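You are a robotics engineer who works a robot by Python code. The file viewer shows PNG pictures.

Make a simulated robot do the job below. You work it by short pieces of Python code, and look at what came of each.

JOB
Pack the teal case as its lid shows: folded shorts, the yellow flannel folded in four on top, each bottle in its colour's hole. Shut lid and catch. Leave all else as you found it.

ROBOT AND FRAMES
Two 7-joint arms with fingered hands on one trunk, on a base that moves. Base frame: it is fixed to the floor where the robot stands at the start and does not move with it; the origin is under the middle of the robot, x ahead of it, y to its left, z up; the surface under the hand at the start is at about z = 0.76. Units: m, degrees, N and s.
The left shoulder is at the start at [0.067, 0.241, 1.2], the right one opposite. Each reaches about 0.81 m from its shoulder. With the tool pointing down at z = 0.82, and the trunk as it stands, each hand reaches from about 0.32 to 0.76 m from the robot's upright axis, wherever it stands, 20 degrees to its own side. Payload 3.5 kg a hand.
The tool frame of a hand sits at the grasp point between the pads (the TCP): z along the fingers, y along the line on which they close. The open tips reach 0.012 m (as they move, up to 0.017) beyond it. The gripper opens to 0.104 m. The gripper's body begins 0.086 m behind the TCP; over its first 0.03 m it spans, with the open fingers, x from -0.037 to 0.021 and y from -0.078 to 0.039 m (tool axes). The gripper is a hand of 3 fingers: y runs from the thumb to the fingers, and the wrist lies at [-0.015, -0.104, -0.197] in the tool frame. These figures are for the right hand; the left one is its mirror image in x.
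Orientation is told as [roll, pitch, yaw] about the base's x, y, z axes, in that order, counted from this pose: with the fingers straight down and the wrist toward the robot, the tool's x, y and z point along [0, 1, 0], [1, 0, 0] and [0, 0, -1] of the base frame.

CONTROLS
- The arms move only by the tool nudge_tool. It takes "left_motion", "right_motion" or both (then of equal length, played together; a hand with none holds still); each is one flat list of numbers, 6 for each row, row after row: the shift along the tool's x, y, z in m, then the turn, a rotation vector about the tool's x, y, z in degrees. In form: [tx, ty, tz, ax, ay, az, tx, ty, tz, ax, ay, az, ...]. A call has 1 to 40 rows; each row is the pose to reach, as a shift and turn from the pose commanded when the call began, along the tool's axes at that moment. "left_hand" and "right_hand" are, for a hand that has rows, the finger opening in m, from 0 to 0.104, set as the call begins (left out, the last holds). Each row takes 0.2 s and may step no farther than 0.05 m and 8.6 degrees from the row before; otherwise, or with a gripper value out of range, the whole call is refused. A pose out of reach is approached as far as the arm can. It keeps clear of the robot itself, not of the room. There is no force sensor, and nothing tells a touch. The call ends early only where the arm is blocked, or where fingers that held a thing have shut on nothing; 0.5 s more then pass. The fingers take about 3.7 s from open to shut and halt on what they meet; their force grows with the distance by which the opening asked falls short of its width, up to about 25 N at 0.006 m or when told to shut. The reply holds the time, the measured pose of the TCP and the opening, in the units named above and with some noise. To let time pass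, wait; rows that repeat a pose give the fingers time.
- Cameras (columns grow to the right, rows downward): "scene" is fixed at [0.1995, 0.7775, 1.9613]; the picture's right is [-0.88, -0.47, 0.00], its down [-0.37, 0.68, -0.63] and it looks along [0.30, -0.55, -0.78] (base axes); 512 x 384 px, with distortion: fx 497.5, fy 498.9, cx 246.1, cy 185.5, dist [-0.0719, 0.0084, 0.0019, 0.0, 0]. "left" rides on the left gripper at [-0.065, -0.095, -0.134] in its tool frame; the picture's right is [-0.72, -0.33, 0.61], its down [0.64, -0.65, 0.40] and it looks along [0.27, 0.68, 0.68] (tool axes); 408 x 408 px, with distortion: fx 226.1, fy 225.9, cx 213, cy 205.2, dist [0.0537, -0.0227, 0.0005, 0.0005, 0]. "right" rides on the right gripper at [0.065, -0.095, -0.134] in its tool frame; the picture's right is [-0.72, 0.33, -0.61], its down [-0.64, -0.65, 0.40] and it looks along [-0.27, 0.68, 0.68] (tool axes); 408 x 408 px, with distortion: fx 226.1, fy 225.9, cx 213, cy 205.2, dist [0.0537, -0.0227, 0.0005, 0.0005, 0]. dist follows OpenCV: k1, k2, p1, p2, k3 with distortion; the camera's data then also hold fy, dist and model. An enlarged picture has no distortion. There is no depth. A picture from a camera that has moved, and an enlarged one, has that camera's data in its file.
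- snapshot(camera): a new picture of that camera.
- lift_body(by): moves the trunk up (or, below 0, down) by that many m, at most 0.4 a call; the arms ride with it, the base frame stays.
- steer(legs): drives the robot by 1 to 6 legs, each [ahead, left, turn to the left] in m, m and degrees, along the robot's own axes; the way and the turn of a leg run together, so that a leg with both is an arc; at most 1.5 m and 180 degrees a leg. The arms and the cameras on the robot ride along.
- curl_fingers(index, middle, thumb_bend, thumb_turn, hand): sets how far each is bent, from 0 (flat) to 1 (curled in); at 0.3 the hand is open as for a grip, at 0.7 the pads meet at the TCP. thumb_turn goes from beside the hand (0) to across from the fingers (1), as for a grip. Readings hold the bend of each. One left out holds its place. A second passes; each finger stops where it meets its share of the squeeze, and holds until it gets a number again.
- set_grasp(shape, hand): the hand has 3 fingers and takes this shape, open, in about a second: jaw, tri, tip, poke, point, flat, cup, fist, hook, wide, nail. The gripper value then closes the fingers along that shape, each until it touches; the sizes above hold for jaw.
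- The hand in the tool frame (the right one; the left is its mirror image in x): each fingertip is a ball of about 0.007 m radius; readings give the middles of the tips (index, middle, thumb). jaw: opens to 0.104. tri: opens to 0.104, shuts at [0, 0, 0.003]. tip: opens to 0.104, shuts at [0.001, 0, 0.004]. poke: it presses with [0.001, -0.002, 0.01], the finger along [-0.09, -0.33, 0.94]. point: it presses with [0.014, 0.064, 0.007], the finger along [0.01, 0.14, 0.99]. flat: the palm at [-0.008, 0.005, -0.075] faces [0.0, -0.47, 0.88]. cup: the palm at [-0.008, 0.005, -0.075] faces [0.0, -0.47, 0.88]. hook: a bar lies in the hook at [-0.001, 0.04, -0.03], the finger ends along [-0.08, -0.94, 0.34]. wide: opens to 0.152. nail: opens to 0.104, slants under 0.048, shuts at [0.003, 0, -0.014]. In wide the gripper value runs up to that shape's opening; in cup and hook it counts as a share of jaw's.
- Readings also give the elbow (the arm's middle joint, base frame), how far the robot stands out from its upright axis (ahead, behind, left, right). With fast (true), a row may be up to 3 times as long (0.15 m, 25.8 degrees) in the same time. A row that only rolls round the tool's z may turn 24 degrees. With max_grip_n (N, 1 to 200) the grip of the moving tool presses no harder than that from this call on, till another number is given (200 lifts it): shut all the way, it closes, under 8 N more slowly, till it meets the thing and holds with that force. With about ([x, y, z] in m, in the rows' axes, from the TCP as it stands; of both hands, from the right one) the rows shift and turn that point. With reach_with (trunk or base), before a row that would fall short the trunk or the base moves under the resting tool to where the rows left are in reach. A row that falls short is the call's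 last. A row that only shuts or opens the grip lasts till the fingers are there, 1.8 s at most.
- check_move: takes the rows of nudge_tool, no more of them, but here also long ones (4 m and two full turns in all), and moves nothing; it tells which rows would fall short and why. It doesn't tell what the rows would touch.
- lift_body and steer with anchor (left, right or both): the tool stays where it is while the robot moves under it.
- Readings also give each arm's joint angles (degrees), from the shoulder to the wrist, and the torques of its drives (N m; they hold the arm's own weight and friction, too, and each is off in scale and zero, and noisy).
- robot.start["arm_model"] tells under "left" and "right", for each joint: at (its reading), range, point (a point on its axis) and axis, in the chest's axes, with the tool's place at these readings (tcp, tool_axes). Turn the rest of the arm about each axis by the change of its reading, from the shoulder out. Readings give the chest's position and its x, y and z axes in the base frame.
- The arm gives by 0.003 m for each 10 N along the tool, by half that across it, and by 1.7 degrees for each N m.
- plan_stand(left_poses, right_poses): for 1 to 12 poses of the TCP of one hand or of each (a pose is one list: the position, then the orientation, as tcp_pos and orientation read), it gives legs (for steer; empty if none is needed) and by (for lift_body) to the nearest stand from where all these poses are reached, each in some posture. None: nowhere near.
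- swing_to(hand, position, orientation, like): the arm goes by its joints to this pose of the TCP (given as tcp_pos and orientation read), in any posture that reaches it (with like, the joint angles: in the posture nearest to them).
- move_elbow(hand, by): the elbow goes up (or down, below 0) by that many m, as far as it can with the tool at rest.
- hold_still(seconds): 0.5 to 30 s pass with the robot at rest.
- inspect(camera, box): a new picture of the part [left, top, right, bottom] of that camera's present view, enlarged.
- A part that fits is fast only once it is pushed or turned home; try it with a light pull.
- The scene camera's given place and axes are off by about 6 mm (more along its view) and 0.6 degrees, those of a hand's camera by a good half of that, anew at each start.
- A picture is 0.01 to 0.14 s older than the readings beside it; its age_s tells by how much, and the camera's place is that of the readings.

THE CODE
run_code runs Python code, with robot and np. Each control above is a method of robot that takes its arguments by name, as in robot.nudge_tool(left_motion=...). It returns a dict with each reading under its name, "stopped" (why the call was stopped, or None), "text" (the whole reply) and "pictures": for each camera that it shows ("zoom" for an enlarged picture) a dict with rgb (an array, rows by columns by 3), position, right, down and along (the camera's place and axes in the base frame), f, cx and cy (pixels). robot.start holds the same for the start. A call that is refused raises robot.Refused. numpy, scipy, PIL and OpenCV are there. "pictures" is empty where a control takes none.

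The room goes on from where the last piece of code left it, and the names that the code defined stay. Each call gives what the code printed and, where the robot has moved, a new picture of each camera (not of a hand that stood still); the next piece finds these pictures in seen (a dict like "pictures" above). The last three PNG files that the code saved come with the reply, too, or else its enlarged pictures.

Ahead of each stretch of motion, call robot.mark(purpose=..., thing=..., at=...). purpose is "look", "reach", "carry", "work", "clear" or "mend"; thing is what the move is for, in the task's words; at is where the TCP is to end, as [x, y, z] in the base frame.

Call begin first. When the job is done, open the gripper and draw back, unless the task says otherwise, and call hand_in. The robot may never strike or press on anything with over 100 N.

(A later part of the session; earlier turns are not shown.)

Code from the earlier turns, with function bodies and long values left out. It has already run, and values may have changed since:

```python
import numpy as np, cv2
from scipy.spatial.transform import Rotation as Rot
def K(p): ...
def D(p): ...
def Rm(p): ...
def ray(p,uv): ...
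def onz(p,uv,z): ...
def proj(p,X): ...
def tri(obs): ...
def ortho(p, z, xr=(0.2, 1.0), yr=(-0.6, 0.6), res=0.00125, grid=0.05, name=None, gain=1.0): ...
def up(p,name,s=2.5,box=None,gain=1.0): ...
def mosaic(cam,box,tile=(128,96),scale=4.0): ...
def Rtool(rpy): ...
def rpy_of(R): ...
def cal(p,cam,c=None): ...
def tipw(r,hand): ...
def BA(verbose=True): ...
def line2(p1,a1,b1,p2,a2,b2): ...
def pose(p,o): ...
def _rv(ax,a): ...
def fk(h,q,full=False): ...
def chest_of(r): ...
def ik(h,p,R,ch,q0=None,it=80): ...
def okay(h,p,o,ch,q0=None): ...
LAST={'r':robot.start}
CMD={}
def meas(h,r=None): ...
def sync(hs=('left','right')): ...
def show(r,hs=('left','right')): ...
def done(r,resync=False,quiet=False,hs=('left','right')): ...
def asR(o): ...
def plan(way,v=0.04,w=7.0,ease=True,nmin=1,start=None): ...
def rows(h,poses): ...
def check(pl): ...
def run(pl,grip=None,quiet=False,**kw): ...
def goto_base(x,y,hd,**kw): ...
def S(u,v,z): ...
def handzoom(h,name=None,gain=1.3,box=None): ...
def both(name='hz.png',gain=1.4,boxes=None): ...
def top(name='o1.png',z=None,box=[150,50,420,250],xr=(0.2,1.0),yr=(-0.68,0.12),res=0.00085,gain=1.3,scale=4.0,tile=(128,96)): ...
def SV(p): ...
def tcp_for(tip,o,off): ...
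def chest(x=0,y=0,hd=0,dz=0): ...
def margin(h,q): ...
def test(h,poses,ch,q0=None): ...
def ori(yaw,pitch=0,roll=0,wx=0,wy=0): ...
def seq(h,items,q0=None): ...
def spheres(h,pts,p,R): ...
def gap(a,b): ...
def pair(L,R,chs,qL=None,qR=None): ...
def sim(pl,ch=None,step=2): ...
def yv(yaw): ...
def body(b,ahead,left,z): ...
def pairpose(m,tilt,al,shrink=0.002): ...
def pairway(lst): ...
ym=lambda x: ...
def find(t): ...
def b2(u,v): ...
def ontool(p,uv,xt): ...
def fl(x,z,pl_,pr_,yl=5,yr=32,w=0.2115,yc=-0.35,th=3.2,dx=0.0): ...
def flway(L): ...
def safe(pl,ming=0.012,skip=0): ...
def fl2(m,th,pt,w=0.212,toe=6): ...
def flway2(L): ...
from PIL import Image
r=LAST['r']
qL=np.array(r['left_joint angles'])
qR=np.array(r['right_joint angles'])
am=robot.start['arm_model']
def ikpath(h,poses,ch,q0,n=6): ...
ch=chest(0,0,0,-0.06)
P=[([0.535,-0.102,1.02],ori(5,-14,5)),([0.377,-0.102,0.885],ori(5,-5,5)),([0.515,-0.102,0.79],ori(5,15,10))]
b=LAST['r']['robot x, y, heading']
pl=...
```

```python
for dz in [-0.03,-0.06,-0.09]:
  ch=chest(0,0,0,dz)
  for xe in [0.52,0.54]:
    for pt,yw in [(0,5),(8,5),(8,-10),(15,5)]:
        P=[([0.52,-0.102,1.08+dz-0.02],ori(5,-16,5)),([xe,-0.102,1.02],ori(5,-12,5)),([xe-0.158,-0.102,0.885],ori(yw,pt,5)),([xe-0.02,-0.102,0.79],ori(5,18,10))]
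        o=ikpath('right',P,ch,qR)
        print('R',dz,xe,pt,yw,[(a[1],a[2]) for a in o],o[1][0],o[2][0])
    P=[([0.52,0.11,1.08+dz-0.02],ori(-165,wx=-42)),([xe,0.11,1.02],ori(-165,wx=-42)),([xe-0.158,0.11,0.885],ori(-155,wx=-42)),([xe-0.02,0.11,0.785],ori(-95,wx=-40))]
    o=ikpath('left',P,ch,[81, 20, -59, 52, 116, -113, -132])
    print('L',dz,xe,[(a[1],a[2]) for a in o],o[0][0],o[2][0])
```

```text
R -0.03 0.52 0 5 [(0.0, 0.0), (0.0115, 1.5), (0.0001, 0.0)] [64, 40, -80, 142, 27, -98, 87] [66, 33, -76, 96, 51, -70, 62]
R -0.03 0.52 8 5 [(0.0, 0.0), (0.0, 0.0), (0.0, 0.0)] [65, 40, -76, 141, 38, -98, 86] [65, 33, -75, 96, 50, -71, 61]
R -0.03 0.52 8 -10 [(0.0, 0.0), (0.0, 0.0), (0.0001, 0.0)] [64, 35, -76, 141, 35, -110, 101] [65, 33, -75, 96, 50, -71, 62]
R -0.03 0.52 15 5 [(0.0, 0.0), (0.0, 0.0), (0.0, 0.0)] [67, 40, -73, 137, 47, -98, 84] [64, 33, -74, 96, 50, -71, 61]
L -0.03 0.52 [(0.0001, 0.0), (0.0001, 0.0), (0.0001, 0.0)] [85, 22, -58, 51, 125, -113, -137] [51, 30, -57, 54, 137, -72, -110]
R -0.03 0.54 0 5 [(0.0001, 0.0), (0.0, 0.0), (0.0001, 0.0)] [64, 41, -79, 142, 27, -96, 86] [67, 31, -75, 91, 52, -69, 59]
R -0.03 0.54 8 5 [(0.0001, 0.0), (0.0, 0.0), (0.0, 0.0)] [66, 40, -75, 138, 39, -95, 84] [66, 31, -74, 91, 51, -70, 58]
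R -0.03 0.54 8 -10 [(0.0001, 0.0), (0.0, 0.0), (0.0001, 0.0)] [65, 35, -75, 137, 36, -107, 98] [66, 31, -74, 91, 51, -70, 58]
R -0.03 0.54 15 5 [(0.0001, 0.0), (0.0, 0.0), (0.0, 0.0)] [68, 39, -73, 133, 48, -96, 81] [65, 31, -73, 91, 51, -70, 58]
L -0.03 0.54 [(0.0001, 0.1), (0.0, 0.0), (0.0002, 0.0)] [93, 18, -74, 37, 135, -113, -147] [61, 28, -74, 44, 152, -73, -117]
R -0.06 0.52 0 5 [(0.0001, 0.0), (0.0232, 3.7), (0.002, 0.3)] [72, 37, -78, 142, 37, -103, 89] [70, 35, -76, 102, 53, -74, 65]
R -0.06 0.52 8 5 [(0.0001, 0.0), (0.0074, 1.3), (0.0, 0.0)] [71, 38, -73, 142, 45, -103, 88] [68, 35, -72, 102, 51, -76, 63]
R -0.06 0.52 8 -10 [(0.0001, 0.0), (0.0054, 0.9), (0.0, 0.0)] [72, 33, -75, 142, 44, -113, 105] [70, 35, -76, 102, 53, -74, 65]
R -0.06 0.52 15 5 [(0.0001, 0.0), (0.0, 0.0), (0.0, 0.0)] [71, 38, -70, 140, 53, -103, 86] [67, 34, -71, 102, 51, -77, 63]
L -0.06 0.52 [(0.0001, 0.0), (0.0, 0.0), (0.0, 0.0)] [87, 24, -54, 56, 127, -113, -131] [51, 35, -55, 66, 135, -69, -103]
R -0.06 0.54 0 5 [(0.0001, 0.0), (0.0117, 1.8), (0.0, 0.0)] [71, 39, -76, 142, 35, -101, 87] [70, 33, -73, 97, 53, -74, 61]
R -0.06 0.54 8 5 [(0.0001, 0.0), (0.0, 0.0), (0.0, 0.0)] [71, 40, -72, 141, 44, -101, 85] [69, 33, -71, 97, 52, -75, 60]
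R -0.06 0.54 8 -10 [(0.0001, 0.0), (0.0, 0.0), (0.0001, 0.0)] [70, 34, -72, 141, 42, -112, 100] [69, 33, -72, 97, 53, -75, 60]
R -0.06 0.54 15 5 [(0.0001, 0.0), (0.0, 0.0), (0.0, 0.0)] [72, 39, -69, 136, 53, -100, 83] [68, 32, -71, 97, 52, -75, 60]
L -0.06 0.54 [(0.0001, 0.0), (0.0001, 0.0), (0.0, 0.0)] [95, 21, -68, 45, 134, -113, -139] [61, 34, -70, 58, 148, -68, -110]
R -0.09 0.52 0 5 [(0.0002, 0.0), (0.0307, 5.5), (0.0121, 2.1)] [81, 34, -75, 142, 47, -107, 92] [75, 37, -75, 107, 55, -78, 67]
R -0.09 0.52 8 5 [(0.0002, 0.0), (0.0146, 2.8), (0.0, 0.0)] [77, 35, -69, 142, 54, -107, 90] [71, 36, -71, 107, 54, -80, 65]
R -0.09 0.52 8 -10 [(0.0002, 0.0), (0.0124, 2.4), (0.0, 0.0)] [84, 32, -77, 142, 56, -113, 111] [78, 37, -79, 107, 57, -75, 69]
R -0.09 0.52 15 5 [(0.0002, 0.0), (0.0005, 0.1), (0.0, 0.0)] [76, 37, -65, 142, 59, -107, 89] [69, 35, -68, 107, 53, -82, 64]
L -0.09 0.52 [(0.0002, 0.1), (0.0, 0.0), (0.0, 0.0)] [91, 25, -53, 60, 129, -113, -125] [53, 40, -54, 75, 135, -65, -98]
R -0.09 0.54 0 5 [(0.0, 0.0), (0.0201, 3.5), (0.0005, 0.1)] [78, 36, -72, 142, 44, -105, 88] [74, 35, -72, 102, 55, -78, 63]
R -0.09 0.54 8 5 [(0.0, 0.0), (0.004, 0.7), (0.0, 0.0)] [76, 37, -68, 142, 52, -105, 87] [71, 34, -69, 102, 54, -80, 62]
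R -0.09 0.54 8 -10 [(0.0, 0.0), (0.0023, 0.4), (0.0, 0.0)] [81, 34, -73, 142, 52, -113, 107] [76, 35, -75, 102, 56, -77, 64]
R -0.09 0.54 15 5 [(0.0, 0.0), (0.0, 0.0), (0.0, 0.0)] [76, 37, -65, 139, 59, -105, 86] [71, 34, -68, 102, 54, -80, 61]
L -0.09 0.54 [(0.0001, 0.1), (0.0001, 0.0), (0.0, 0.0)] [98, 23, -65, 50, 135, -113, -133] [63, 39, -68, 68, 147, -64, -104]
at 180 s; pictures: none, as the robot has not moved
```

```python
b=LAST['r']['robot x, y, heading']
pl=plan({'left':[(body(b,0.525,0.110,1.10),ori(-162,wx=-42))],'right':[(body(b,0.525,-0.102,1.10),ori(8,-16,5))]},v=0.03,w=6)
if safe(pl):
    robot.mark(purpose='carry',thing='yellow flannel',at=[0.53,-0.64,1.10])
    r=run(pl)
    if not r['stopped']:
        r=goto_base(0.005,-0.572,3.5)
print(LAST['r']['robot x, y, heading'], CMD['left'][0], CMD['right'][0])
```

```text
min gap 0.157 at 0 elbow z min {'left': np.float64(1.162), 'right': np.float64(1.166)}
11 rows: every row is in reach
left fingertips at the last pose, as now bent (base frame): [[0.512, -0.241, 1.094], [0.525, -0.249, 1.106], [0.528, -0.238, 1.092]]
right fingertips at the last pose, as now bent (base frame): [[0.533, -0.446, 1.098], [0.535, -0.46, 1.096], [0.522, -0.454, 1.094]]
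t 182.4 stopped None base [0.0007, -0.3798, 3.1] chest [0.0408, -0.381, 1.2224]
  left [0.5194, -0.2412, 1.1002] [40.5, -11.8, -166.2] gap 0.0 bend [0.66, 0.73, 0.7, 0.99] 
     tips [[-0.0053, 0.0061, 0.0048], [0.0107, -0.0023, 0.0013], [-0.0062, -0.0099, 0.0036]] 
     q [100.8, 14.8, -101.6, 28.4, 158.9, -115.6, -152.7] tq [22.02, 0.42, 2.17, -0.49, 0.37, -0.17, -0.11] elb [0.344, -0.075, 1.236]
  right [0.5307, -0.4533, 1.1001] [5.1, -15.8, 8.2] gap 0.0 bend [0.7, 0.71, 0.7, 1.0] 
     tips [[0.0059, 0.003, 0.0038], [-0.0085, 0.0022, 0.0041], [0.0002, -0.0099, 0.0036]] 
     q [82.1, 36.8, -65.4, 121.9, 38.8, -88.1, 70.0] tq [16.07, 1.05, 7.78, 0.19, -0.98, 0.28, 0.11] elb [0.333, -0.767, 1.168]
   err left [0.4 0.4 0.2]
   err right [ 0.3 -0.   0.1]
t 184.4 stopped None base [0.0034, -0.5806, 3.2] chest [0.044, -0.5732, 1.2224]
  left [0.5218, -0.4307, 1.1] [40.5, -11.9, -165.9] gap 0.0 bend [0.66, 0.73, 0.7, 0.99] 
     tips [[-0.0053, 0.0061, 0.0048], [0.0107, -0.0023, 0.0013], [-0.0062, -0.0099, 0.0036]] 
     q [100.8, 14.8, -101.5, 28.4, 158.8, -115.5, -152.6] tq [22.24, -0.15, 1.83, -0.74, 0.41, -0.23, -0.07] elb [0.345, -0.266, 1.236]
  right [0.5344, -0.6429, 1.0999] [5.0, -16.0, 8.5] gap 0.0 bend [0.7, 0.71, 0.7, 1.0] 
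     tips [[0.0059, 0.003, 0.0038], [-0.0085, 0.0022, 0.0041], [0.0002, -0.0099, 0.0036]] 
     q [82.1, 36.9, -65.5, 122.0, 38.5, -88.1, 70.0] tq [16.98, 1.2, 8.24, -0.14, -0.94, 0.26, 0.1] elb [0.338, -0.958, 1.167]
[0.0034, -0.5806, 3.2] [ 0.5218 -0.4307  1.1   ] [ 0.5344 -0.6429  1.0999]
at 184 s; pictures: scene, right, left
```

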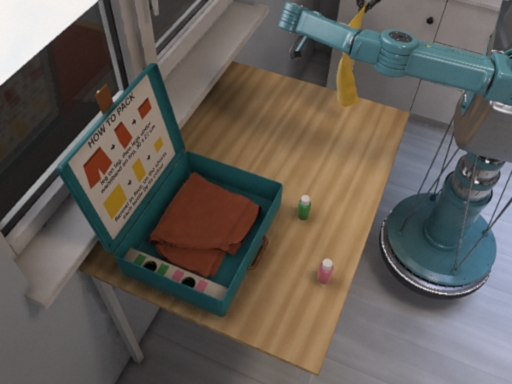

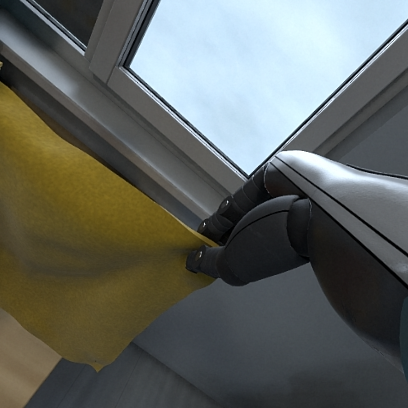

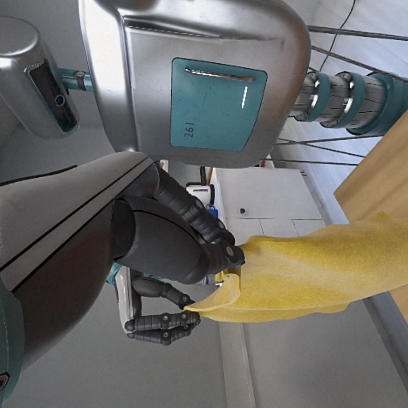

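```python
s=robot.snapshot(camera='scene'); l=robot.snapshot(camera='left'); rr=robot.snapshot(camera='right')
Image.fromarray(np.hstack([l['pictures']['left']['rgb'],rr['pictures']['right']['rgb']])).resize((1632,816),Image.LANCZOS).save('h.png')
z=robot.inspect(camera='scene',box=[280,0,440,120])
Image.fromarray(z['pictures']['zoom']['rgb']).resize((1024,768),Image.LANCZOS).save('s.png')
print(z['pictures']['zoom']['rgb'].shape)
print({k:l[k] for k in l if k in ('clock','left_tcp_pos','right_tcp_pos','robot x, y, heading')})
print(LAST['r']['clock'],CMD['left'][0],CMD['right'][0])
```

```text
(384, 512, 3)
{}
184.4 [ 0.5218 -0.4307  1.1   ] [ 0.5344 -0.6429  1.0999]
at 188 s; pictures: h.png, s.png
```

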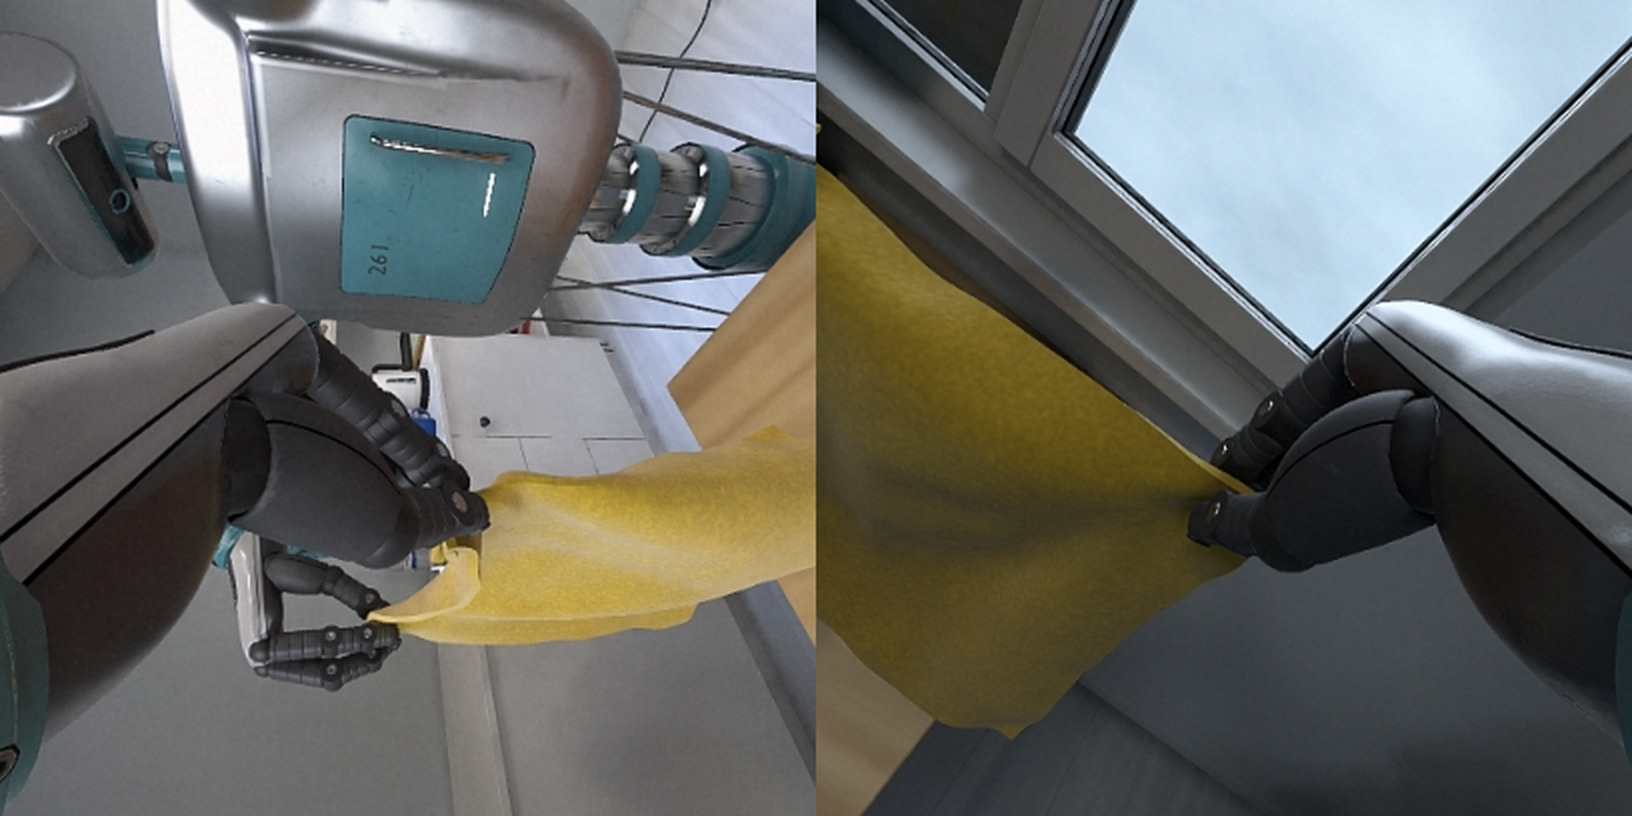

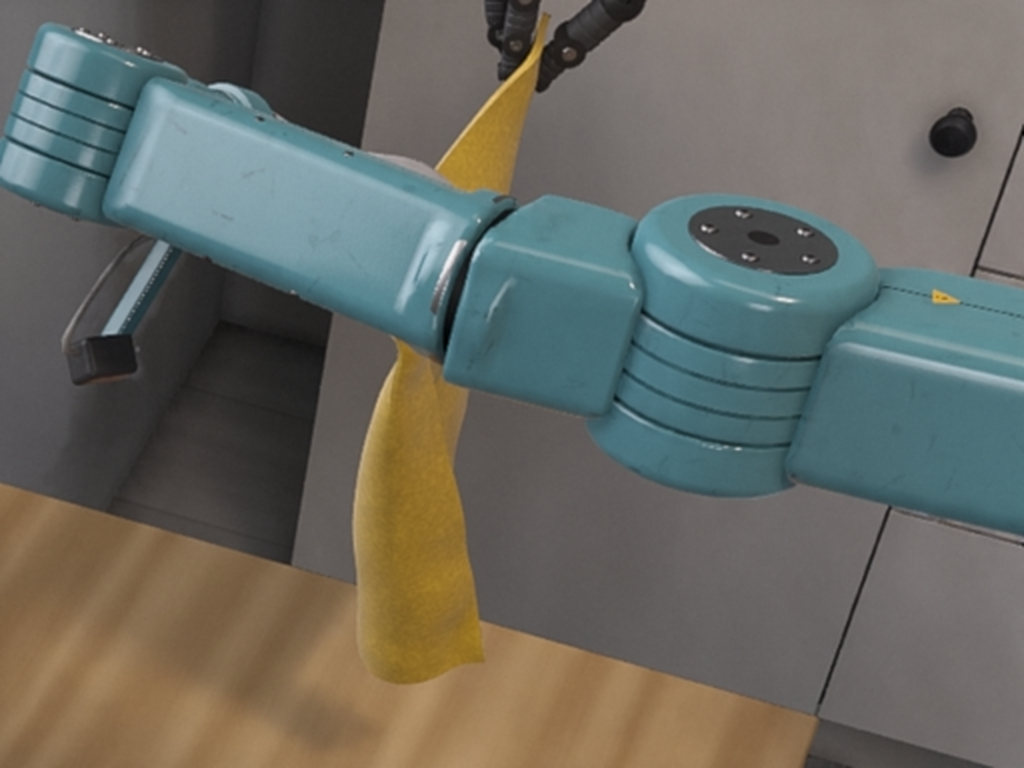

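```python
pz=cal(z['pictures']['zoom'],'scene'); pL=cal(l['pictures']['left'],'left'); pR=cal(rr['pictures']['right'],'right')
print('B',tri([(pz,(485/2,660/2)),(pL,(775/2,428/2))]))
print('A',tri([(pL,(697/2,606/2)),(pR,((1012-816)/2,740/2))]))
for uv in [(485,660),(440,676),(400,684),(370,672),(358,640)]:
    print(uv,np.round(onz(pz,(uv[0]/2,uv[1]/2),0.85),3))
for uv in [(0,485),(290,565),(560,640),(817,717)]:
    print('edge',np.round(onz(pz,(uv[0]/2,uv[1]/2),0.76),3))
_=both(gain=1.3,boxes=[[180,180,408,408],[0,150,258,408]])
```

```text
B (array([ 0.4525, -0.4808,  0.8597]), array([0.0006, 0.0006]))
A (array([ 0.5333, -0.6672,  0.8188]), array([0.0098, 0.0098]))
(485, 660) [ 0.455 -0.493  0.85 ]
(440, 676) [ 0.471 -0.469  0.85 ]
(400, 684) [ 0.488 -0.454  0.85 ]
(370, 672) [ 0.505 -0.455  0.85 ]
(358, 640) [ 0.52  -0.475  0.85 ]
edge [ 0.79  -0.605  0.76 ]
edge [ 0.606 -0.62   0.76 ]
edge [ 0.443 -0.632  0.76 ]
edge [ 0.293 -0.639  0.76 ]
at 188 s; pictures: hz.png
```

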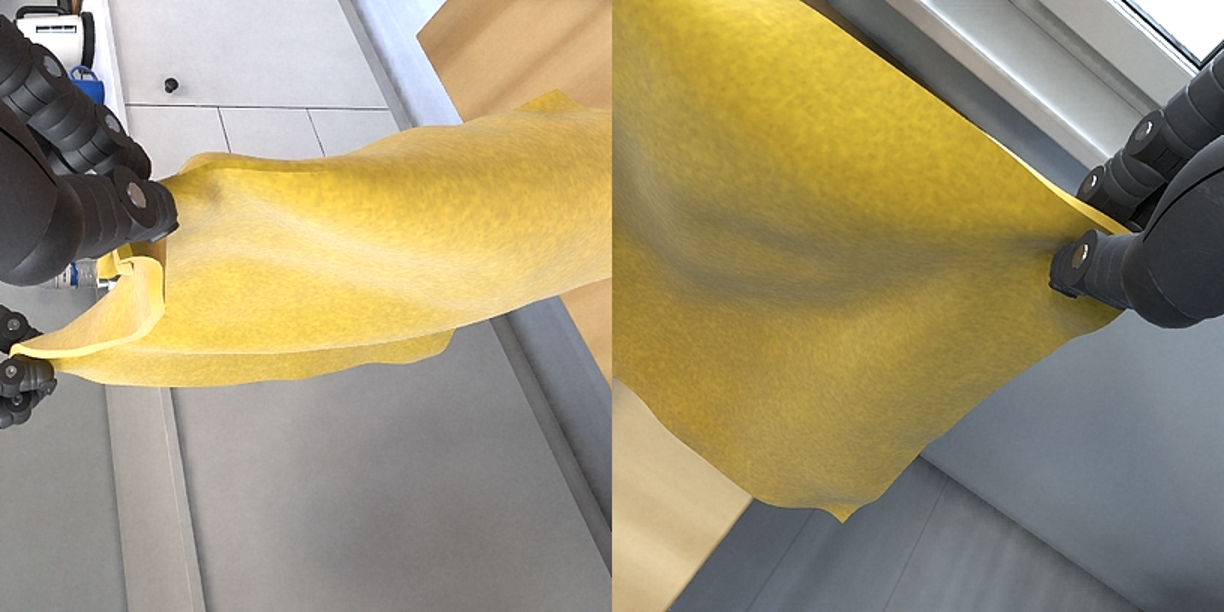

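```python
Lp=[(371,620),(385,619),(410,620),(435,617),(455,610),(470,598),(478,580),(479,562),(472,551),(455,548),(438,548)]
Rp=[(1252,492),(1215,470),(1170,440),(1090,380),(1040,342),(1000,315),(960,283),(920,255),(890,232),(860,205),(820,170)]
Rp=np.array(Rp,float); t=np.linspace(0,len(Rp)-1,200); Rd=np.c_[np.interp(t,range(len(Rp)),Rp[:,0]),np.interp(t,range(len(Rp)),Rp[:,1])]
for u,v in Lp:
    c=[tri([(pL,(u/2,v/2)),(pR,((a-816)/2,b_/2))]) for a,b_ in Rd]
    i=int(np.argmin([x[1].max() for x in c])); print((u,v),np.round(c[i][0],3),np.round(c[i][1],4),np.round(Rd[i]))
print(tipw(LAST['r'],'left')); print(tipw(LAST['r'],'right'))
a=robot.inspect(camera='left',box=[170,210,290,330]); b_=robot.inspect(camera='right',box=[0,30,120,150])
Image.fromarray(np.hstack([a['pictures']['zoom']['rgb'],b_['pictures']['zoom']['rgb']])).resize((1500,750),Image.LANCZOS).save('hz.png')
```

```text
(371, 620) [ 0.53  -0.625  1.11 ] [0.0001 0.0001] [1199.  459.]
(385, 619) [ 0.534 -0.598  1.103] [0. 0.] [1137.  415.]
(410, 620) [ 0.543 -0.559  1.093] [0.0001 0.0001] [1057.  355.]
(435, 617) [ 0.548 -0.525  1.086] [0. 0.] [989. 306.]
(455, 610) [ 0.55  -0.498  1.081] [0. 0.] [935. 265.]
(470, 598) [ 0.55  -0.476  1.08 ] [0. 0.] [886. 228.]
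(478, 580) [ 0.548 -0.454  1.082] [0.0001 0.0001] [836. 184.]
(479, 562) [ 0.544 -0.449  1.083] [0.0018 0.0018] [820. 170.]
(472, 551) [ 0.54  -0.452  1.085] [0.0031 0.0031] [820. 170.]
(455, 548) [ 0.536 -0.458  1.09 ] [0.0021 0.0021] [820. 170.]
(438, 548) [ 0.532 -0.464  1.095] [0.0005 0.0005] [820. 170.]
[[ 0.5144 -0.4316  1.0943]
 [ 0.5274 -0.4386  1.1054]
 [ 0.5293 -0.4264  1.0913]]
[[ 0.5372 -0.6362  1.0976]
 [ 0.539  -0.6504  1.0959]
 [ 0.5259 -0.6437  1.0937]]
at 188 s; pictures: hz.png
```

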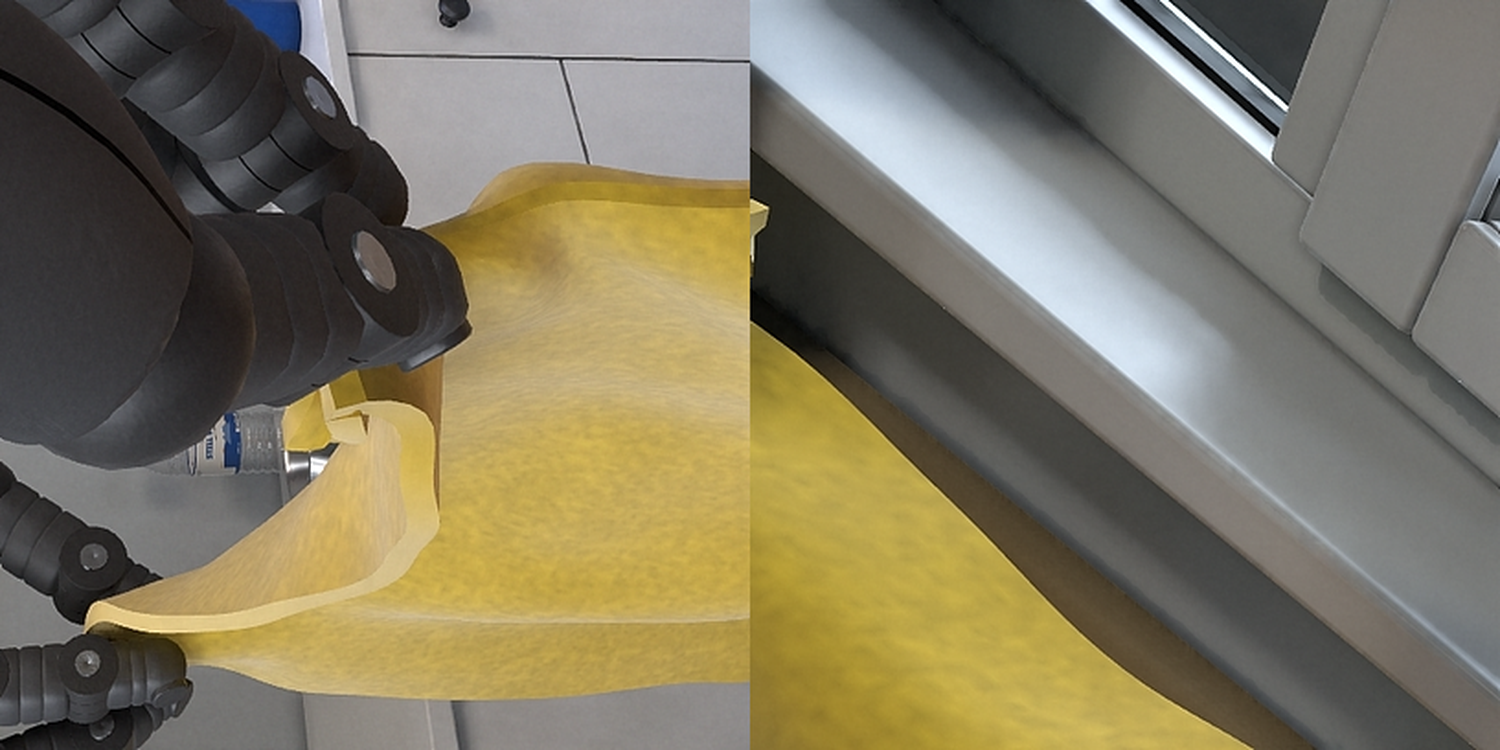

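```python
pLc,RL=CMD['left']; pRc,RR=CMD['right']
pl=plan({'left':[(pLc+[-0.001,0.02,-0.004],RL)]},v=0.008,w=6)
robot.mark(purpose='work',thing='yellow flannel',at=(pLc+[0,0.02,-0.004]).round(3).tolist())
r=run(pl)
```

```text
t 188.3 stopped None base [0.0034, -0.5809, 3.2] chest [0.0443, -0.5739, 1.2221]
  left [0.5215, -0.4235, 1.0982] [40.5, -11.9, -165.9] gap 0.0 bend [0.66, 0.73, 0.7, 0.99] 
     tips [[-0.0053, 0.0061, 0.0048], [0.0107, -0.0023, 0.0013], [-0.0062, -0.0099, 0.0036]] 
     q [102.0, 15.2, -107.7, 28.4, 163.6, -115.7, -154.9] tq [21.77, -0.25, 1.89, -1.84, 0.26, -0.36, -0.05] elb [0.344, -0.263, 1.239]
   err left [  0.7 -12.8   2.2]
at 188 s; pictures: scene, left
```

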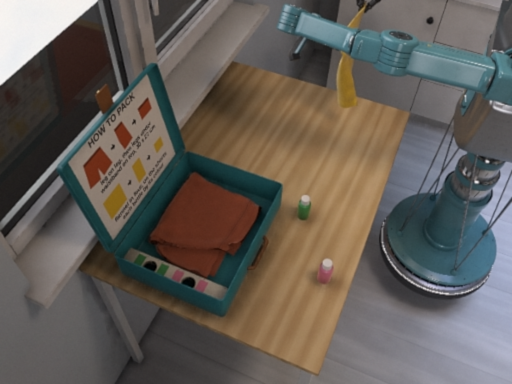

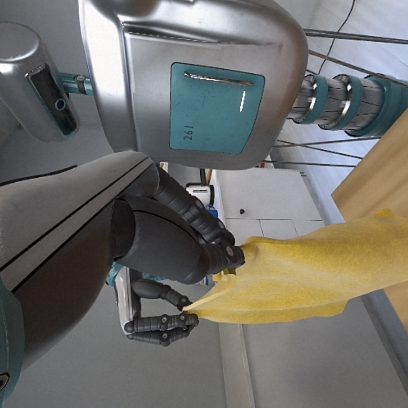

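```python
def look3(box=[280,0,440,120]):
    global pz,pL,pR
    l=robot.snapshot(camera='left'); rr=robot.snapshot(camera='right')
    Image.fromarray(np.hstack([l['pictures']['left']['rgb'],rr['pictures']['right']['rgb']])).resize((1632,816),Image.LANCZOS).save('h.png')
    z=robot.inspect(camera='scene',box=box)
    Image.fromarray(z['pictures']['zoom']['rgb']).resize((1024,768),Image.LANCZOS).save('s.png')
    pz=cal(z['pictures']['zoom'],'scene'); pL=cal(l['pictures']['left'],'left'); pR=cal(rr['pictures']['right'],'right')
look3()
```

```text
at 189 s; pictures: h.png, s.png
```

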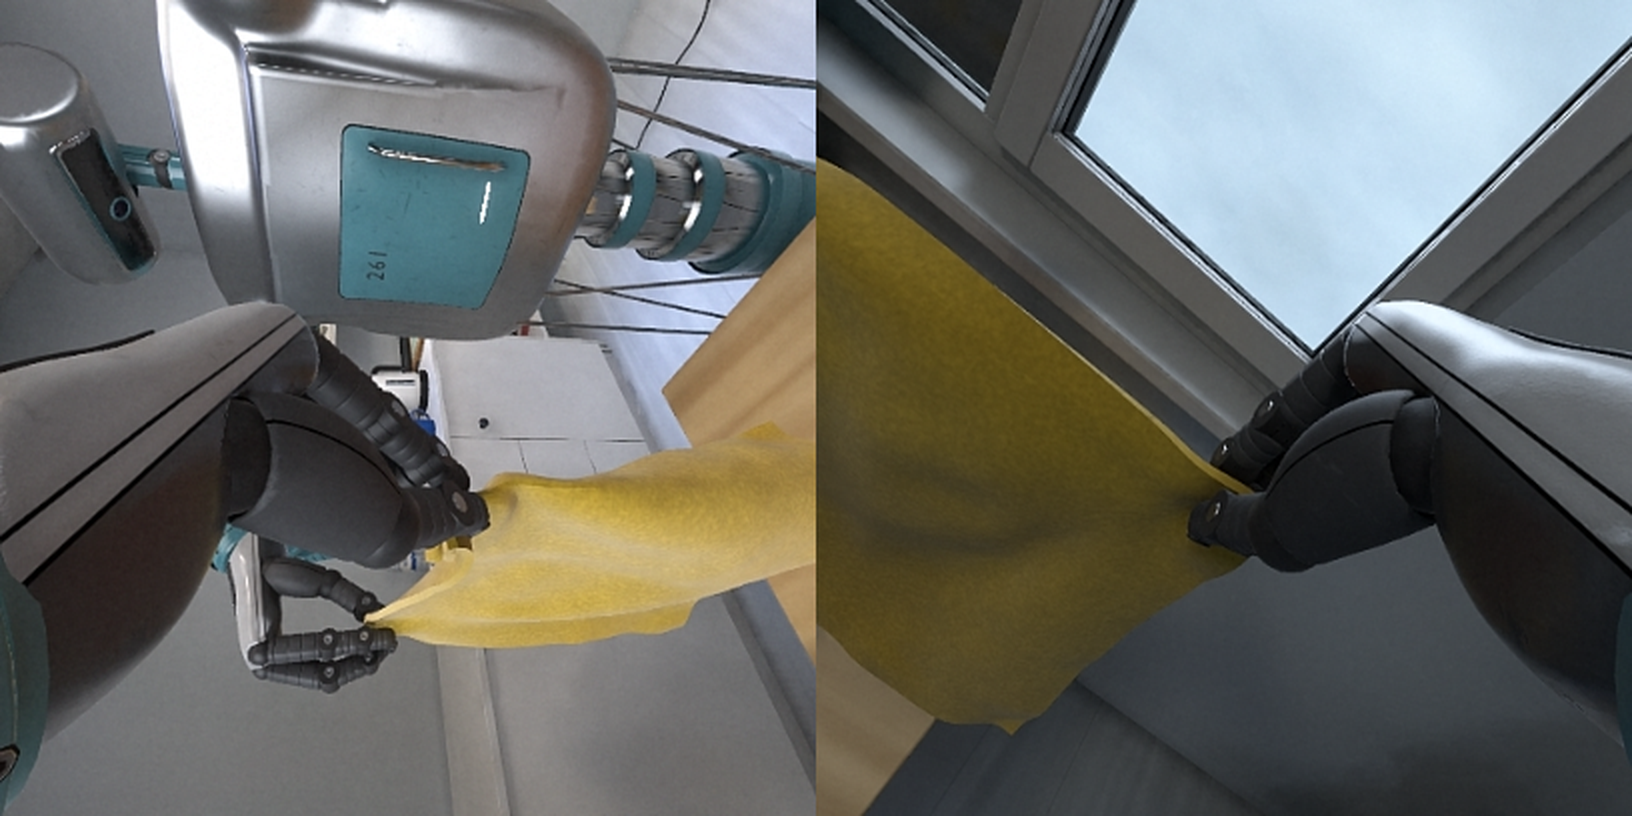

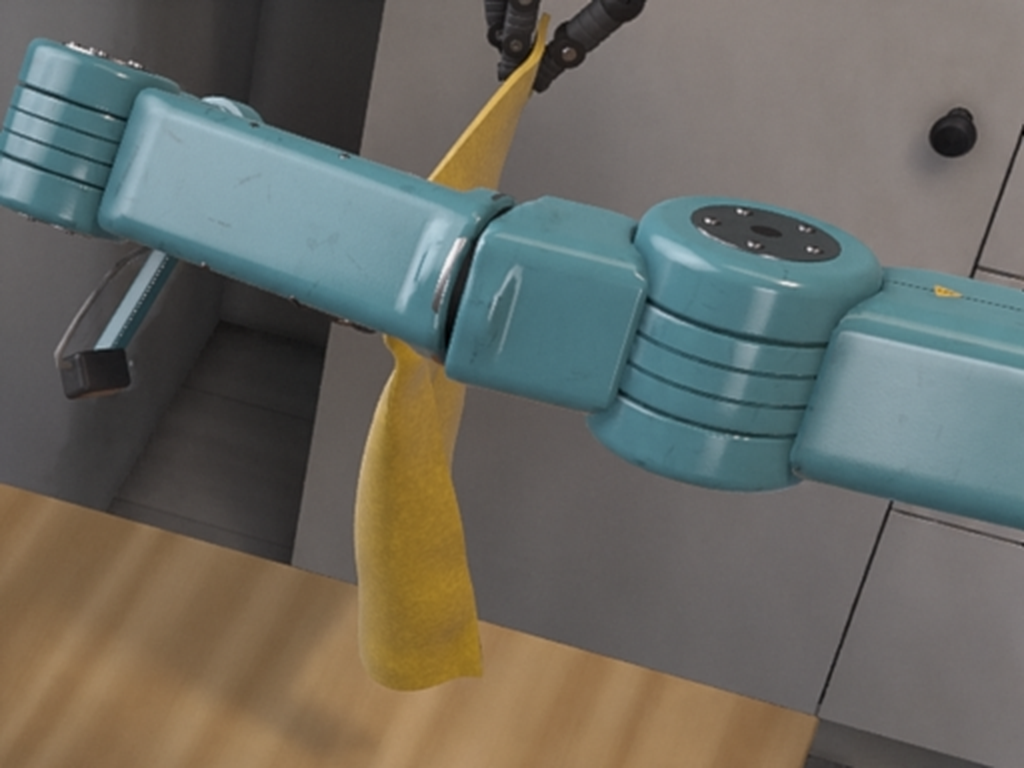

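```python
print(LAST['r']['text'][:600])
sync()
b=LAST['r']['robot x, y, heading']
pLc,RL=CMD['left']; pRc,RR=CMD['right']
print(pLc,pRc)
for rl in [-15,-30,-40]:
    way={'left':[(body(b,0.47,0.17,1.07),ori(-100,wx=-50)),(body(b,0.49,0.15,0.98),ori(-8,-5,-62))],
         'right':[(body(b,0.515,-0.10,1.15),ori(6,-20,rl*0.5)),(body(b,0.51,-0.10,1.17),ori(4,-22,rl))]}
    pl=plan(way,v=0.04,w=8)
    print(rl,len(pl['left']),safe(pl))
```

```text
clock: 188.3
left_tcp_pos: [0.5215, -0.4235, 1.0982]
left_orientation: [40.5, -11.9, -165.9]
left_finger_gap: 0.0
left_shape: jaw
left_bend: [0.66, 0.73, 0.7, 0.99]
left_fingertips: [[-0.0053, 0.0061, 0.0048], [0.0107, -0.0023, 0.0013], [-0.0062, -0.0099, 0.0036]]
left_joint angles: [102.0, 15.2, -107.7, 28.4, 163.6, -115.7, -154.9]
left_joint torques: [21.77, -0.25, 1.89, -1.84, 0.26, -0.36, -0.05]
left_elbow: [0.344, -0.263, 1.239]
left hand out of reach, approached as far as the arm can: row 3 (row 3: joint 5, 6 at its end (1 is at the shoulder); short by 0.006 m and 0.0 degrees)
right_tcp_
[ 0.5215 -0.4235  1.0982] [ 0.5345 -0.6435  1.0997]
min gap 0.198 at 0 elbow z min {'left': np.float64(1.12), 'right': np.float64(1.17)}
21 rows: every row is in reach
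left fingertips at the last pose, as now bent (base frame): [[0.488, -0.411, 0.984], [0.482, -0.398, 0.97], [0.473, -0.408, 0.983]]
right fingertips at the last pose, as now bent (base frame): [[0.522, -0.647, 1.166], [0.521, -0.661, 1.169], [0.51, -0.654, 1.163]]
-15 21 True
min gap 0.198 at 0 elbow z min {'left': np.float64(1.12), 'right': np.float64(1.171)}
21 rows: every row is in reach
left fingertips at the last pose, as now bent (base frame): [[0.488, -0.411, 0.984], [0.482, -0.398, 0.97], [0.473, -0.408, 0.983]]
right fingertips at the last pose, as now bent (base frame): [[0.523, -0.648, 1.165], [0.52, -0.661, 1.172], [0.51, -0.655, 1.163]]
-30 21 True
min gap 0.186 at 8 elbow z min {'left': np.float64(1.12), 'right': np.float64(1.171)}
21 rows: every row is in reach
left fingertips at the last pose, as now bent (base frame): [[0.488, -0.411, 0.984], [0.482, -0.398, 0.97], [0.473, -0.408, 0.983]]
right fingertips at the last pose, as now bent (base frame): [[0.523, -0.65, 1.165], [0.52, -0.661, 1.173], [0.51, -0.655, 1.164]]
-40 21 True
at 189 s; pictures: scene
```

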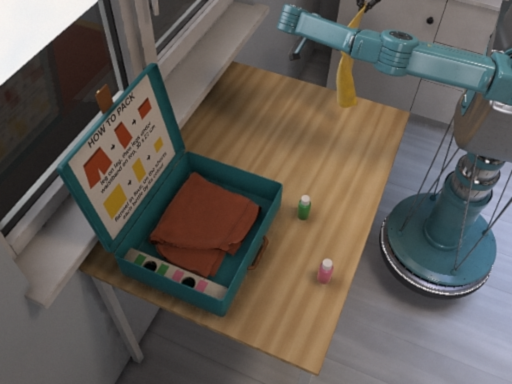

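```python
way={'left':[(body(b,0.47,0.21,1.07),ori(-100,wx=-50)),(body(b,0.49,0.225,0.98),ori(-8,-5,-62))],
     'right':[(body(b,0.515,-0.05,1.15),ori(6,-20,-12)),(body(b,0.51,-0.02,1.17),ori(4,-22,-25))]}
pl=plan(way,v=0.04,w=8)
if safe(pl):
    robot.mark(purpose='mend',thing='yellow flannel',at=np.round(way['left'][-1][0],3).tolist())
    r=run(pl,grip={'left':0.058})
```

```text
min gap 0.197 at 0 elbow z min {'left': np.float64(1.121), 'right': np.float64(1.171)}
21 rows: every row is in reach
left fingertips at the last pose, as now bent (base frame): [[0.484, -0.336, 0.984], [0.478, -0.324, 0.97], [0.468, -0.333, 0.983]]
right fingertips at the last pose, as now bent (base frame): [[0.518, -0.568, 1.166], [0.516, -0.581, 1.171], [0.506, -0.574, 1.163]]
t 194.0 stopped None base [0.0034, -0.581, 3.2] chest [0.0438, -0.574, 1.2226]
  left [0.4789, -0.3284, 0.98] [-61.9, -5.0, -8.1] gap 0.0581 bend [0.48, 0.47, 0.47, 1.0] 
     tips [[-0.0058, 0.0367, 0.0038], [0.011, 0.0366, 0.0041], [-0.0002, -0.0365, 0.0027]] 
     q [43.3, 66.5, -53.7, 95.4, 143.7, -34.3, -15.4] tq [11.71, 10.82, 4.11, 2.23, 0.37, -0.05, -0.14] elb [0.133, -0.06, 1.117]
  right [0.5139, -0.5726, 1.1698] [-25.1, -22.1, 4.1] gap 0.0 bend [0.7, 0.71, 0.7, 1.0] 
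     tips [[0.0059, 0.003, 0.0038], [-0.0085, 0.0022, 0.0041], [-0.0002, -0.0089, 0.004]] 
     q [121.5, 4.2, -98.4, 102.6, 55.5, -107.2, 86.2] tq [16.2, 2.34, 7.82, -1.77, -1.13, -0.45, 0.12] elb [0.353, -0.791, 1.344]
   err left [-1.2  0.5  0. ]
   err right [ 0.2 -0.2 -0.2]
at 194 s; pictures: scene, right, left
```

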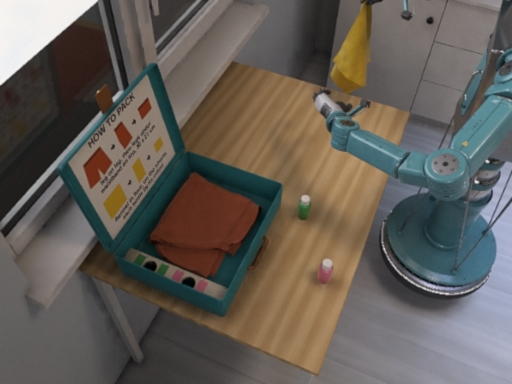

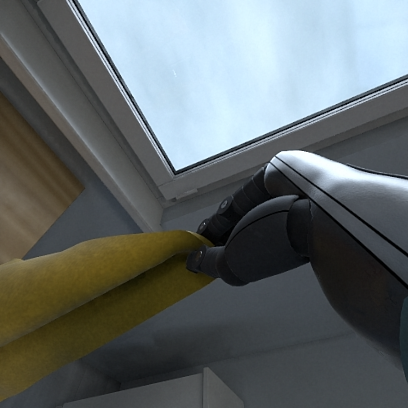

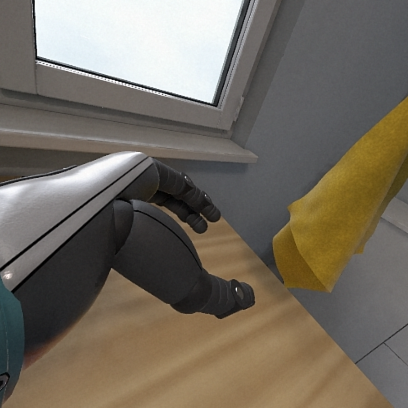

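```python
look3()
```

```text
at 196 s; pictures: h.png, s.png
```

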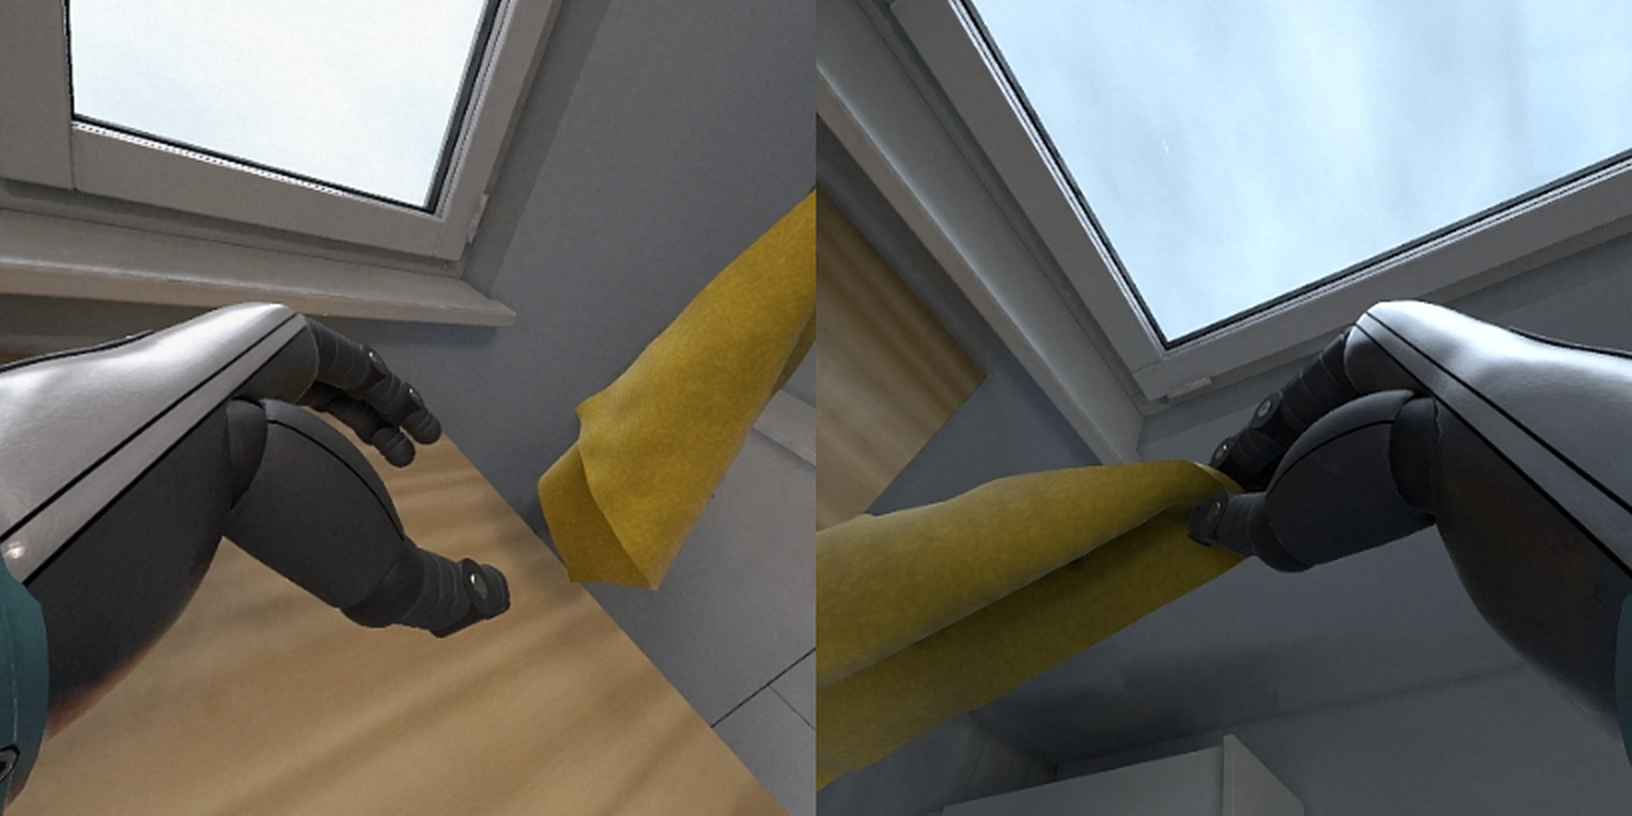

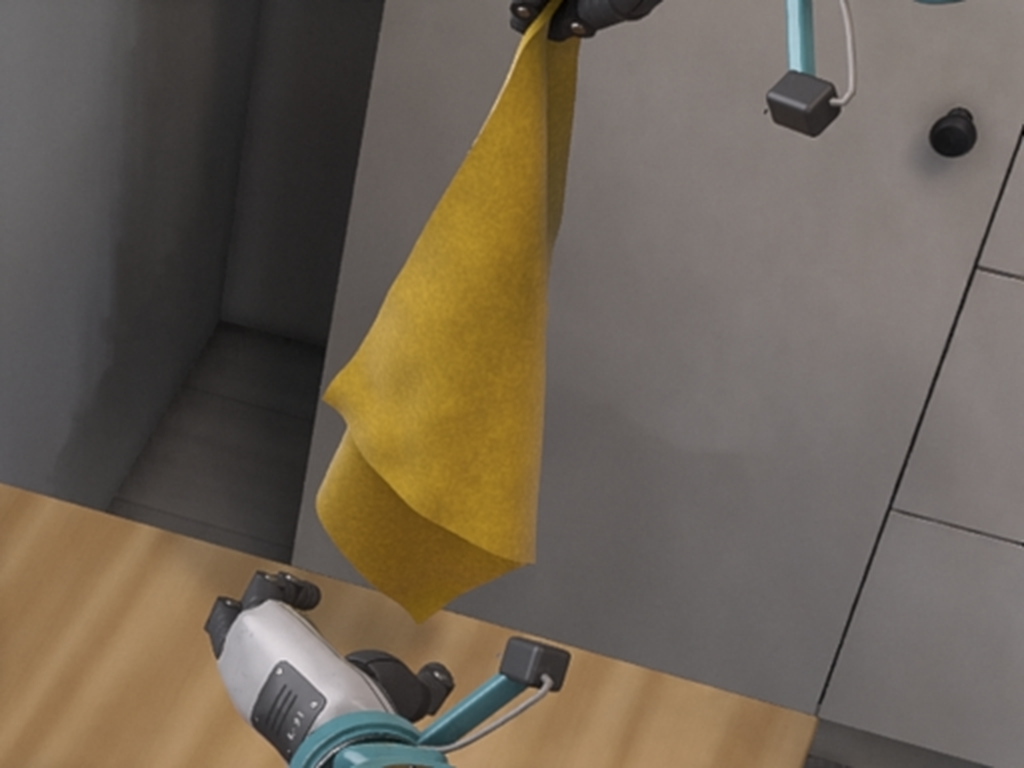

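```python
def epi(pa,A,pb,B,sa=2,sb=2,ob=(0,0),oa=(0,0)):
    B=np.array(B,float); t=np.linspace(0,len(B)-1,200); Bd=np.c_[np.interp(t,range(len(B)),B[:,0]),np.interp(t,range(len(B)),B[:,1])]
    out=[]
    for u,v in A:
        c=[tri([(pa,((u-oa[0])/sa,(v-oa[1])/sa)),(pb,((a-ob[0])/sb,(b_-ob[1])/sb))]) for a,b_ in Bd]
        i=int(np.argmin([x[1].max() for x in c])); print((u,v),np.round(c[i][0],3),np.round(c[i][1].max(),4),np.round(Bd[i])); out.append(c[i][0])
    return np.array(out)
print('C',tri([(pz,(324/2,398/2)),(pL,(575/2,409/2))]))
print('B',tri([(pz,(421/2,623/2)),(pL,(570/2,581/2))]))
print('foldtip',tri([(pz,(535/2,563/2)),(pL,(657/2,590/2))]))
print('DC'); e1=epi(pz,[(336,377),(355,355),(385,298),(420,235),(470,152)],pL,[(575,409),(592,396),(612,383),(640,355),(690,300),(750,245),(815,190)])
print('CB'); e2=epi(pz,[(340,417),(352,440),(380,475),(420,513),(470,542)],pL,[(575,409),(581,425),(579,445),(587,480),(603,515),(630,555),(657,590)])
_=handzoom('left','hz.png',1.5,[240,140,400,300])
```

```text
C (array([ 0.5789, -0.543 ,  0.9433]), array([0.002, 0.002]))
B (array([ 0.5121, -0.5792,  0.7878]), array([0.0021, 0.0021]))
foldtip (array([ 0.4525, -0.5579,  0.8685]), array([0.0009, 0.0009]))
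DC
(336, 377) [ 0.578 -0.551  0.951] 0.0001 [583. 403.]
(355, 355) [ 0.569 -0.549  0.969] 0.0 [601. 390.]
(385, 298) [ 0.56  -0.552  1.005] 0.0 [638. 357.]
(420, 235) [ 0.544 -0.539  1.056] 0.0001 [689. 301.]
(470, 152) [ 0.527 -0.538  1.108] 0.0 [772. 226.]
CB
(340, 417) [ 0.582 -0.589  0.898] 0.0008 [579. 445.]
(352, 440) [ 0.561 -0.547  0.92 ] 0.0018 [579. 444.]
(380, 475) [ 0.526 -0.484  0.953] 0.0012 [579. 445.]
(420, 513) [ 0.503 -0.483  0.937] 0.0 [590. 487.]
(470, 542) [ 0.479 -0.507  0.91 ] 0.0 [617. 536.]
at 198 s; pictures: hz.png
```

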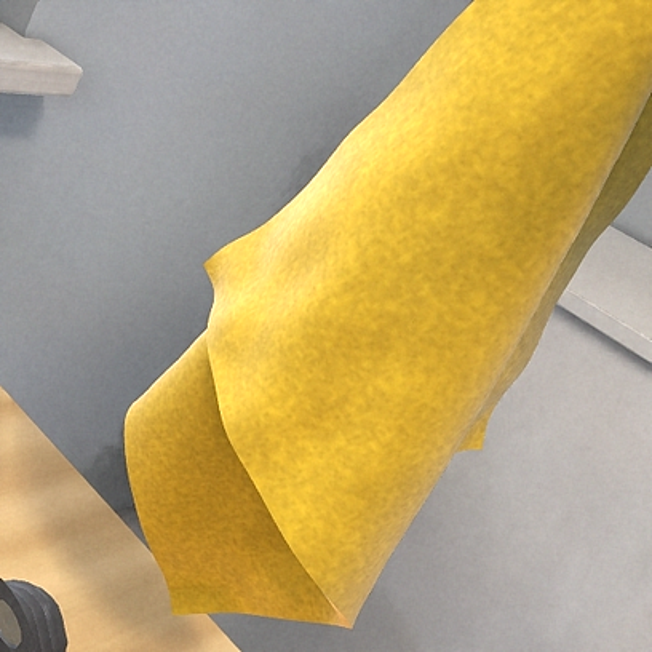

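```python
sync()
pRc,RR=CMD['right']; pLc,RL=CMD['left']
way={'left':[(np.array([0.518,-0.435,0.975]),ori(-12,0,-70))],'right':[(pRc+[0,0.0,0],Rot.from_euler('z',70,degrees=True).as_matrix()@RR)]}
pl=plan(way,v=0.03,w=6)
if safe(pl):
    robot.mark(purpose='mend',thing='yellow flannel',at=[0.518,-0.435,0.975])
    r=run(pl,grip={'left':0.052})
```

```text
min gap 0.214 at 13 elbow z min {'left': np.float64(1.082), 'right': np.float64(1.312)}
14 rows: every row is in reach
left fingertips at the last pose, as now bent (base frame): [[0.553, -0.448, 0.98], [0.554, -0.442, 0.964], [0.482, -0.43, 0.974]]
right fingertips at the last pose, as now bent (base frame): [[0.511, -0.566, 1.166], [0.523, -0.573, 1.171], [0.513, -0.579, 1.163]]
t 201.0 stopped None base [0.0034, -0.5809, 3.2] chest [0.0441, -0.574, 1.2224]
  left [0.5191, -0.4351, 0.9752] [-70.1, -0.3, -12.0] gap 0.0505 bend [0.5, 0.5, 0.51, 1.0] 
     tips [[-0.0061, 0.033, 0.004], [0.0114, 0.0331, 0.0041], [-0.0002, -0.034, 0.0034]] 
     q [52.4, 48.4, -60.7, 86.6, 135.8, -34.1, -2.8] tq [16.19, 6.5, 3.86, 3.77, 0.25, 0.14, -0.09] elb [0.205, -0.115, 1.077]
  right [0.5137, -0.5729, 1.1701] [-24.9, -22.3, 73.9] gap 0.0 bend [0.7, 0.71, 0.7, 1.0] 
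     tips [[0.0061, 0.0022, 0.0042], [-0.0085, 0.0022, 0.0041], [0.0004, -0.0089, 0.004]] 
     q [120.9, 41.6, -102.2, 118.3, 62.3, -32.5, 26.9] tq [16.49, -0.53, 9.38, -1.9, -0.42, 0.43, 0.1] elb [0.312, -0.979, 1.315]
   err left [ 1.1 -0.1  0.2]
   err right [-0.2 -0.3  0.3]
at 201 s; pictures: scene, right, left
```

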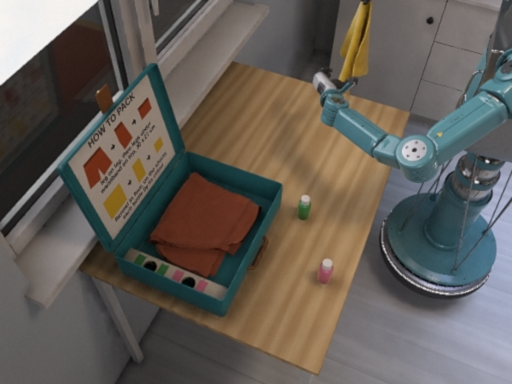

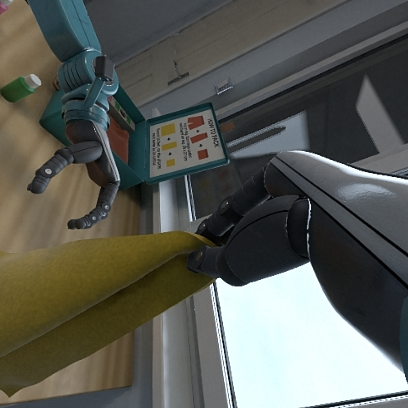

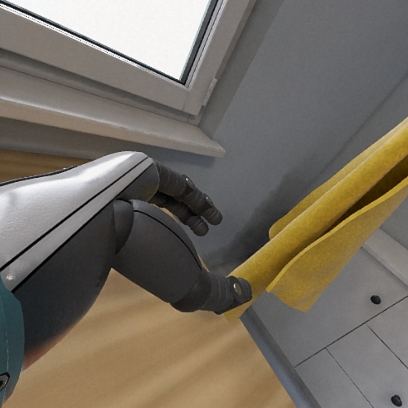

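```python
look3()
```

```text
at 203 s; pictures: h.png, s.png
```

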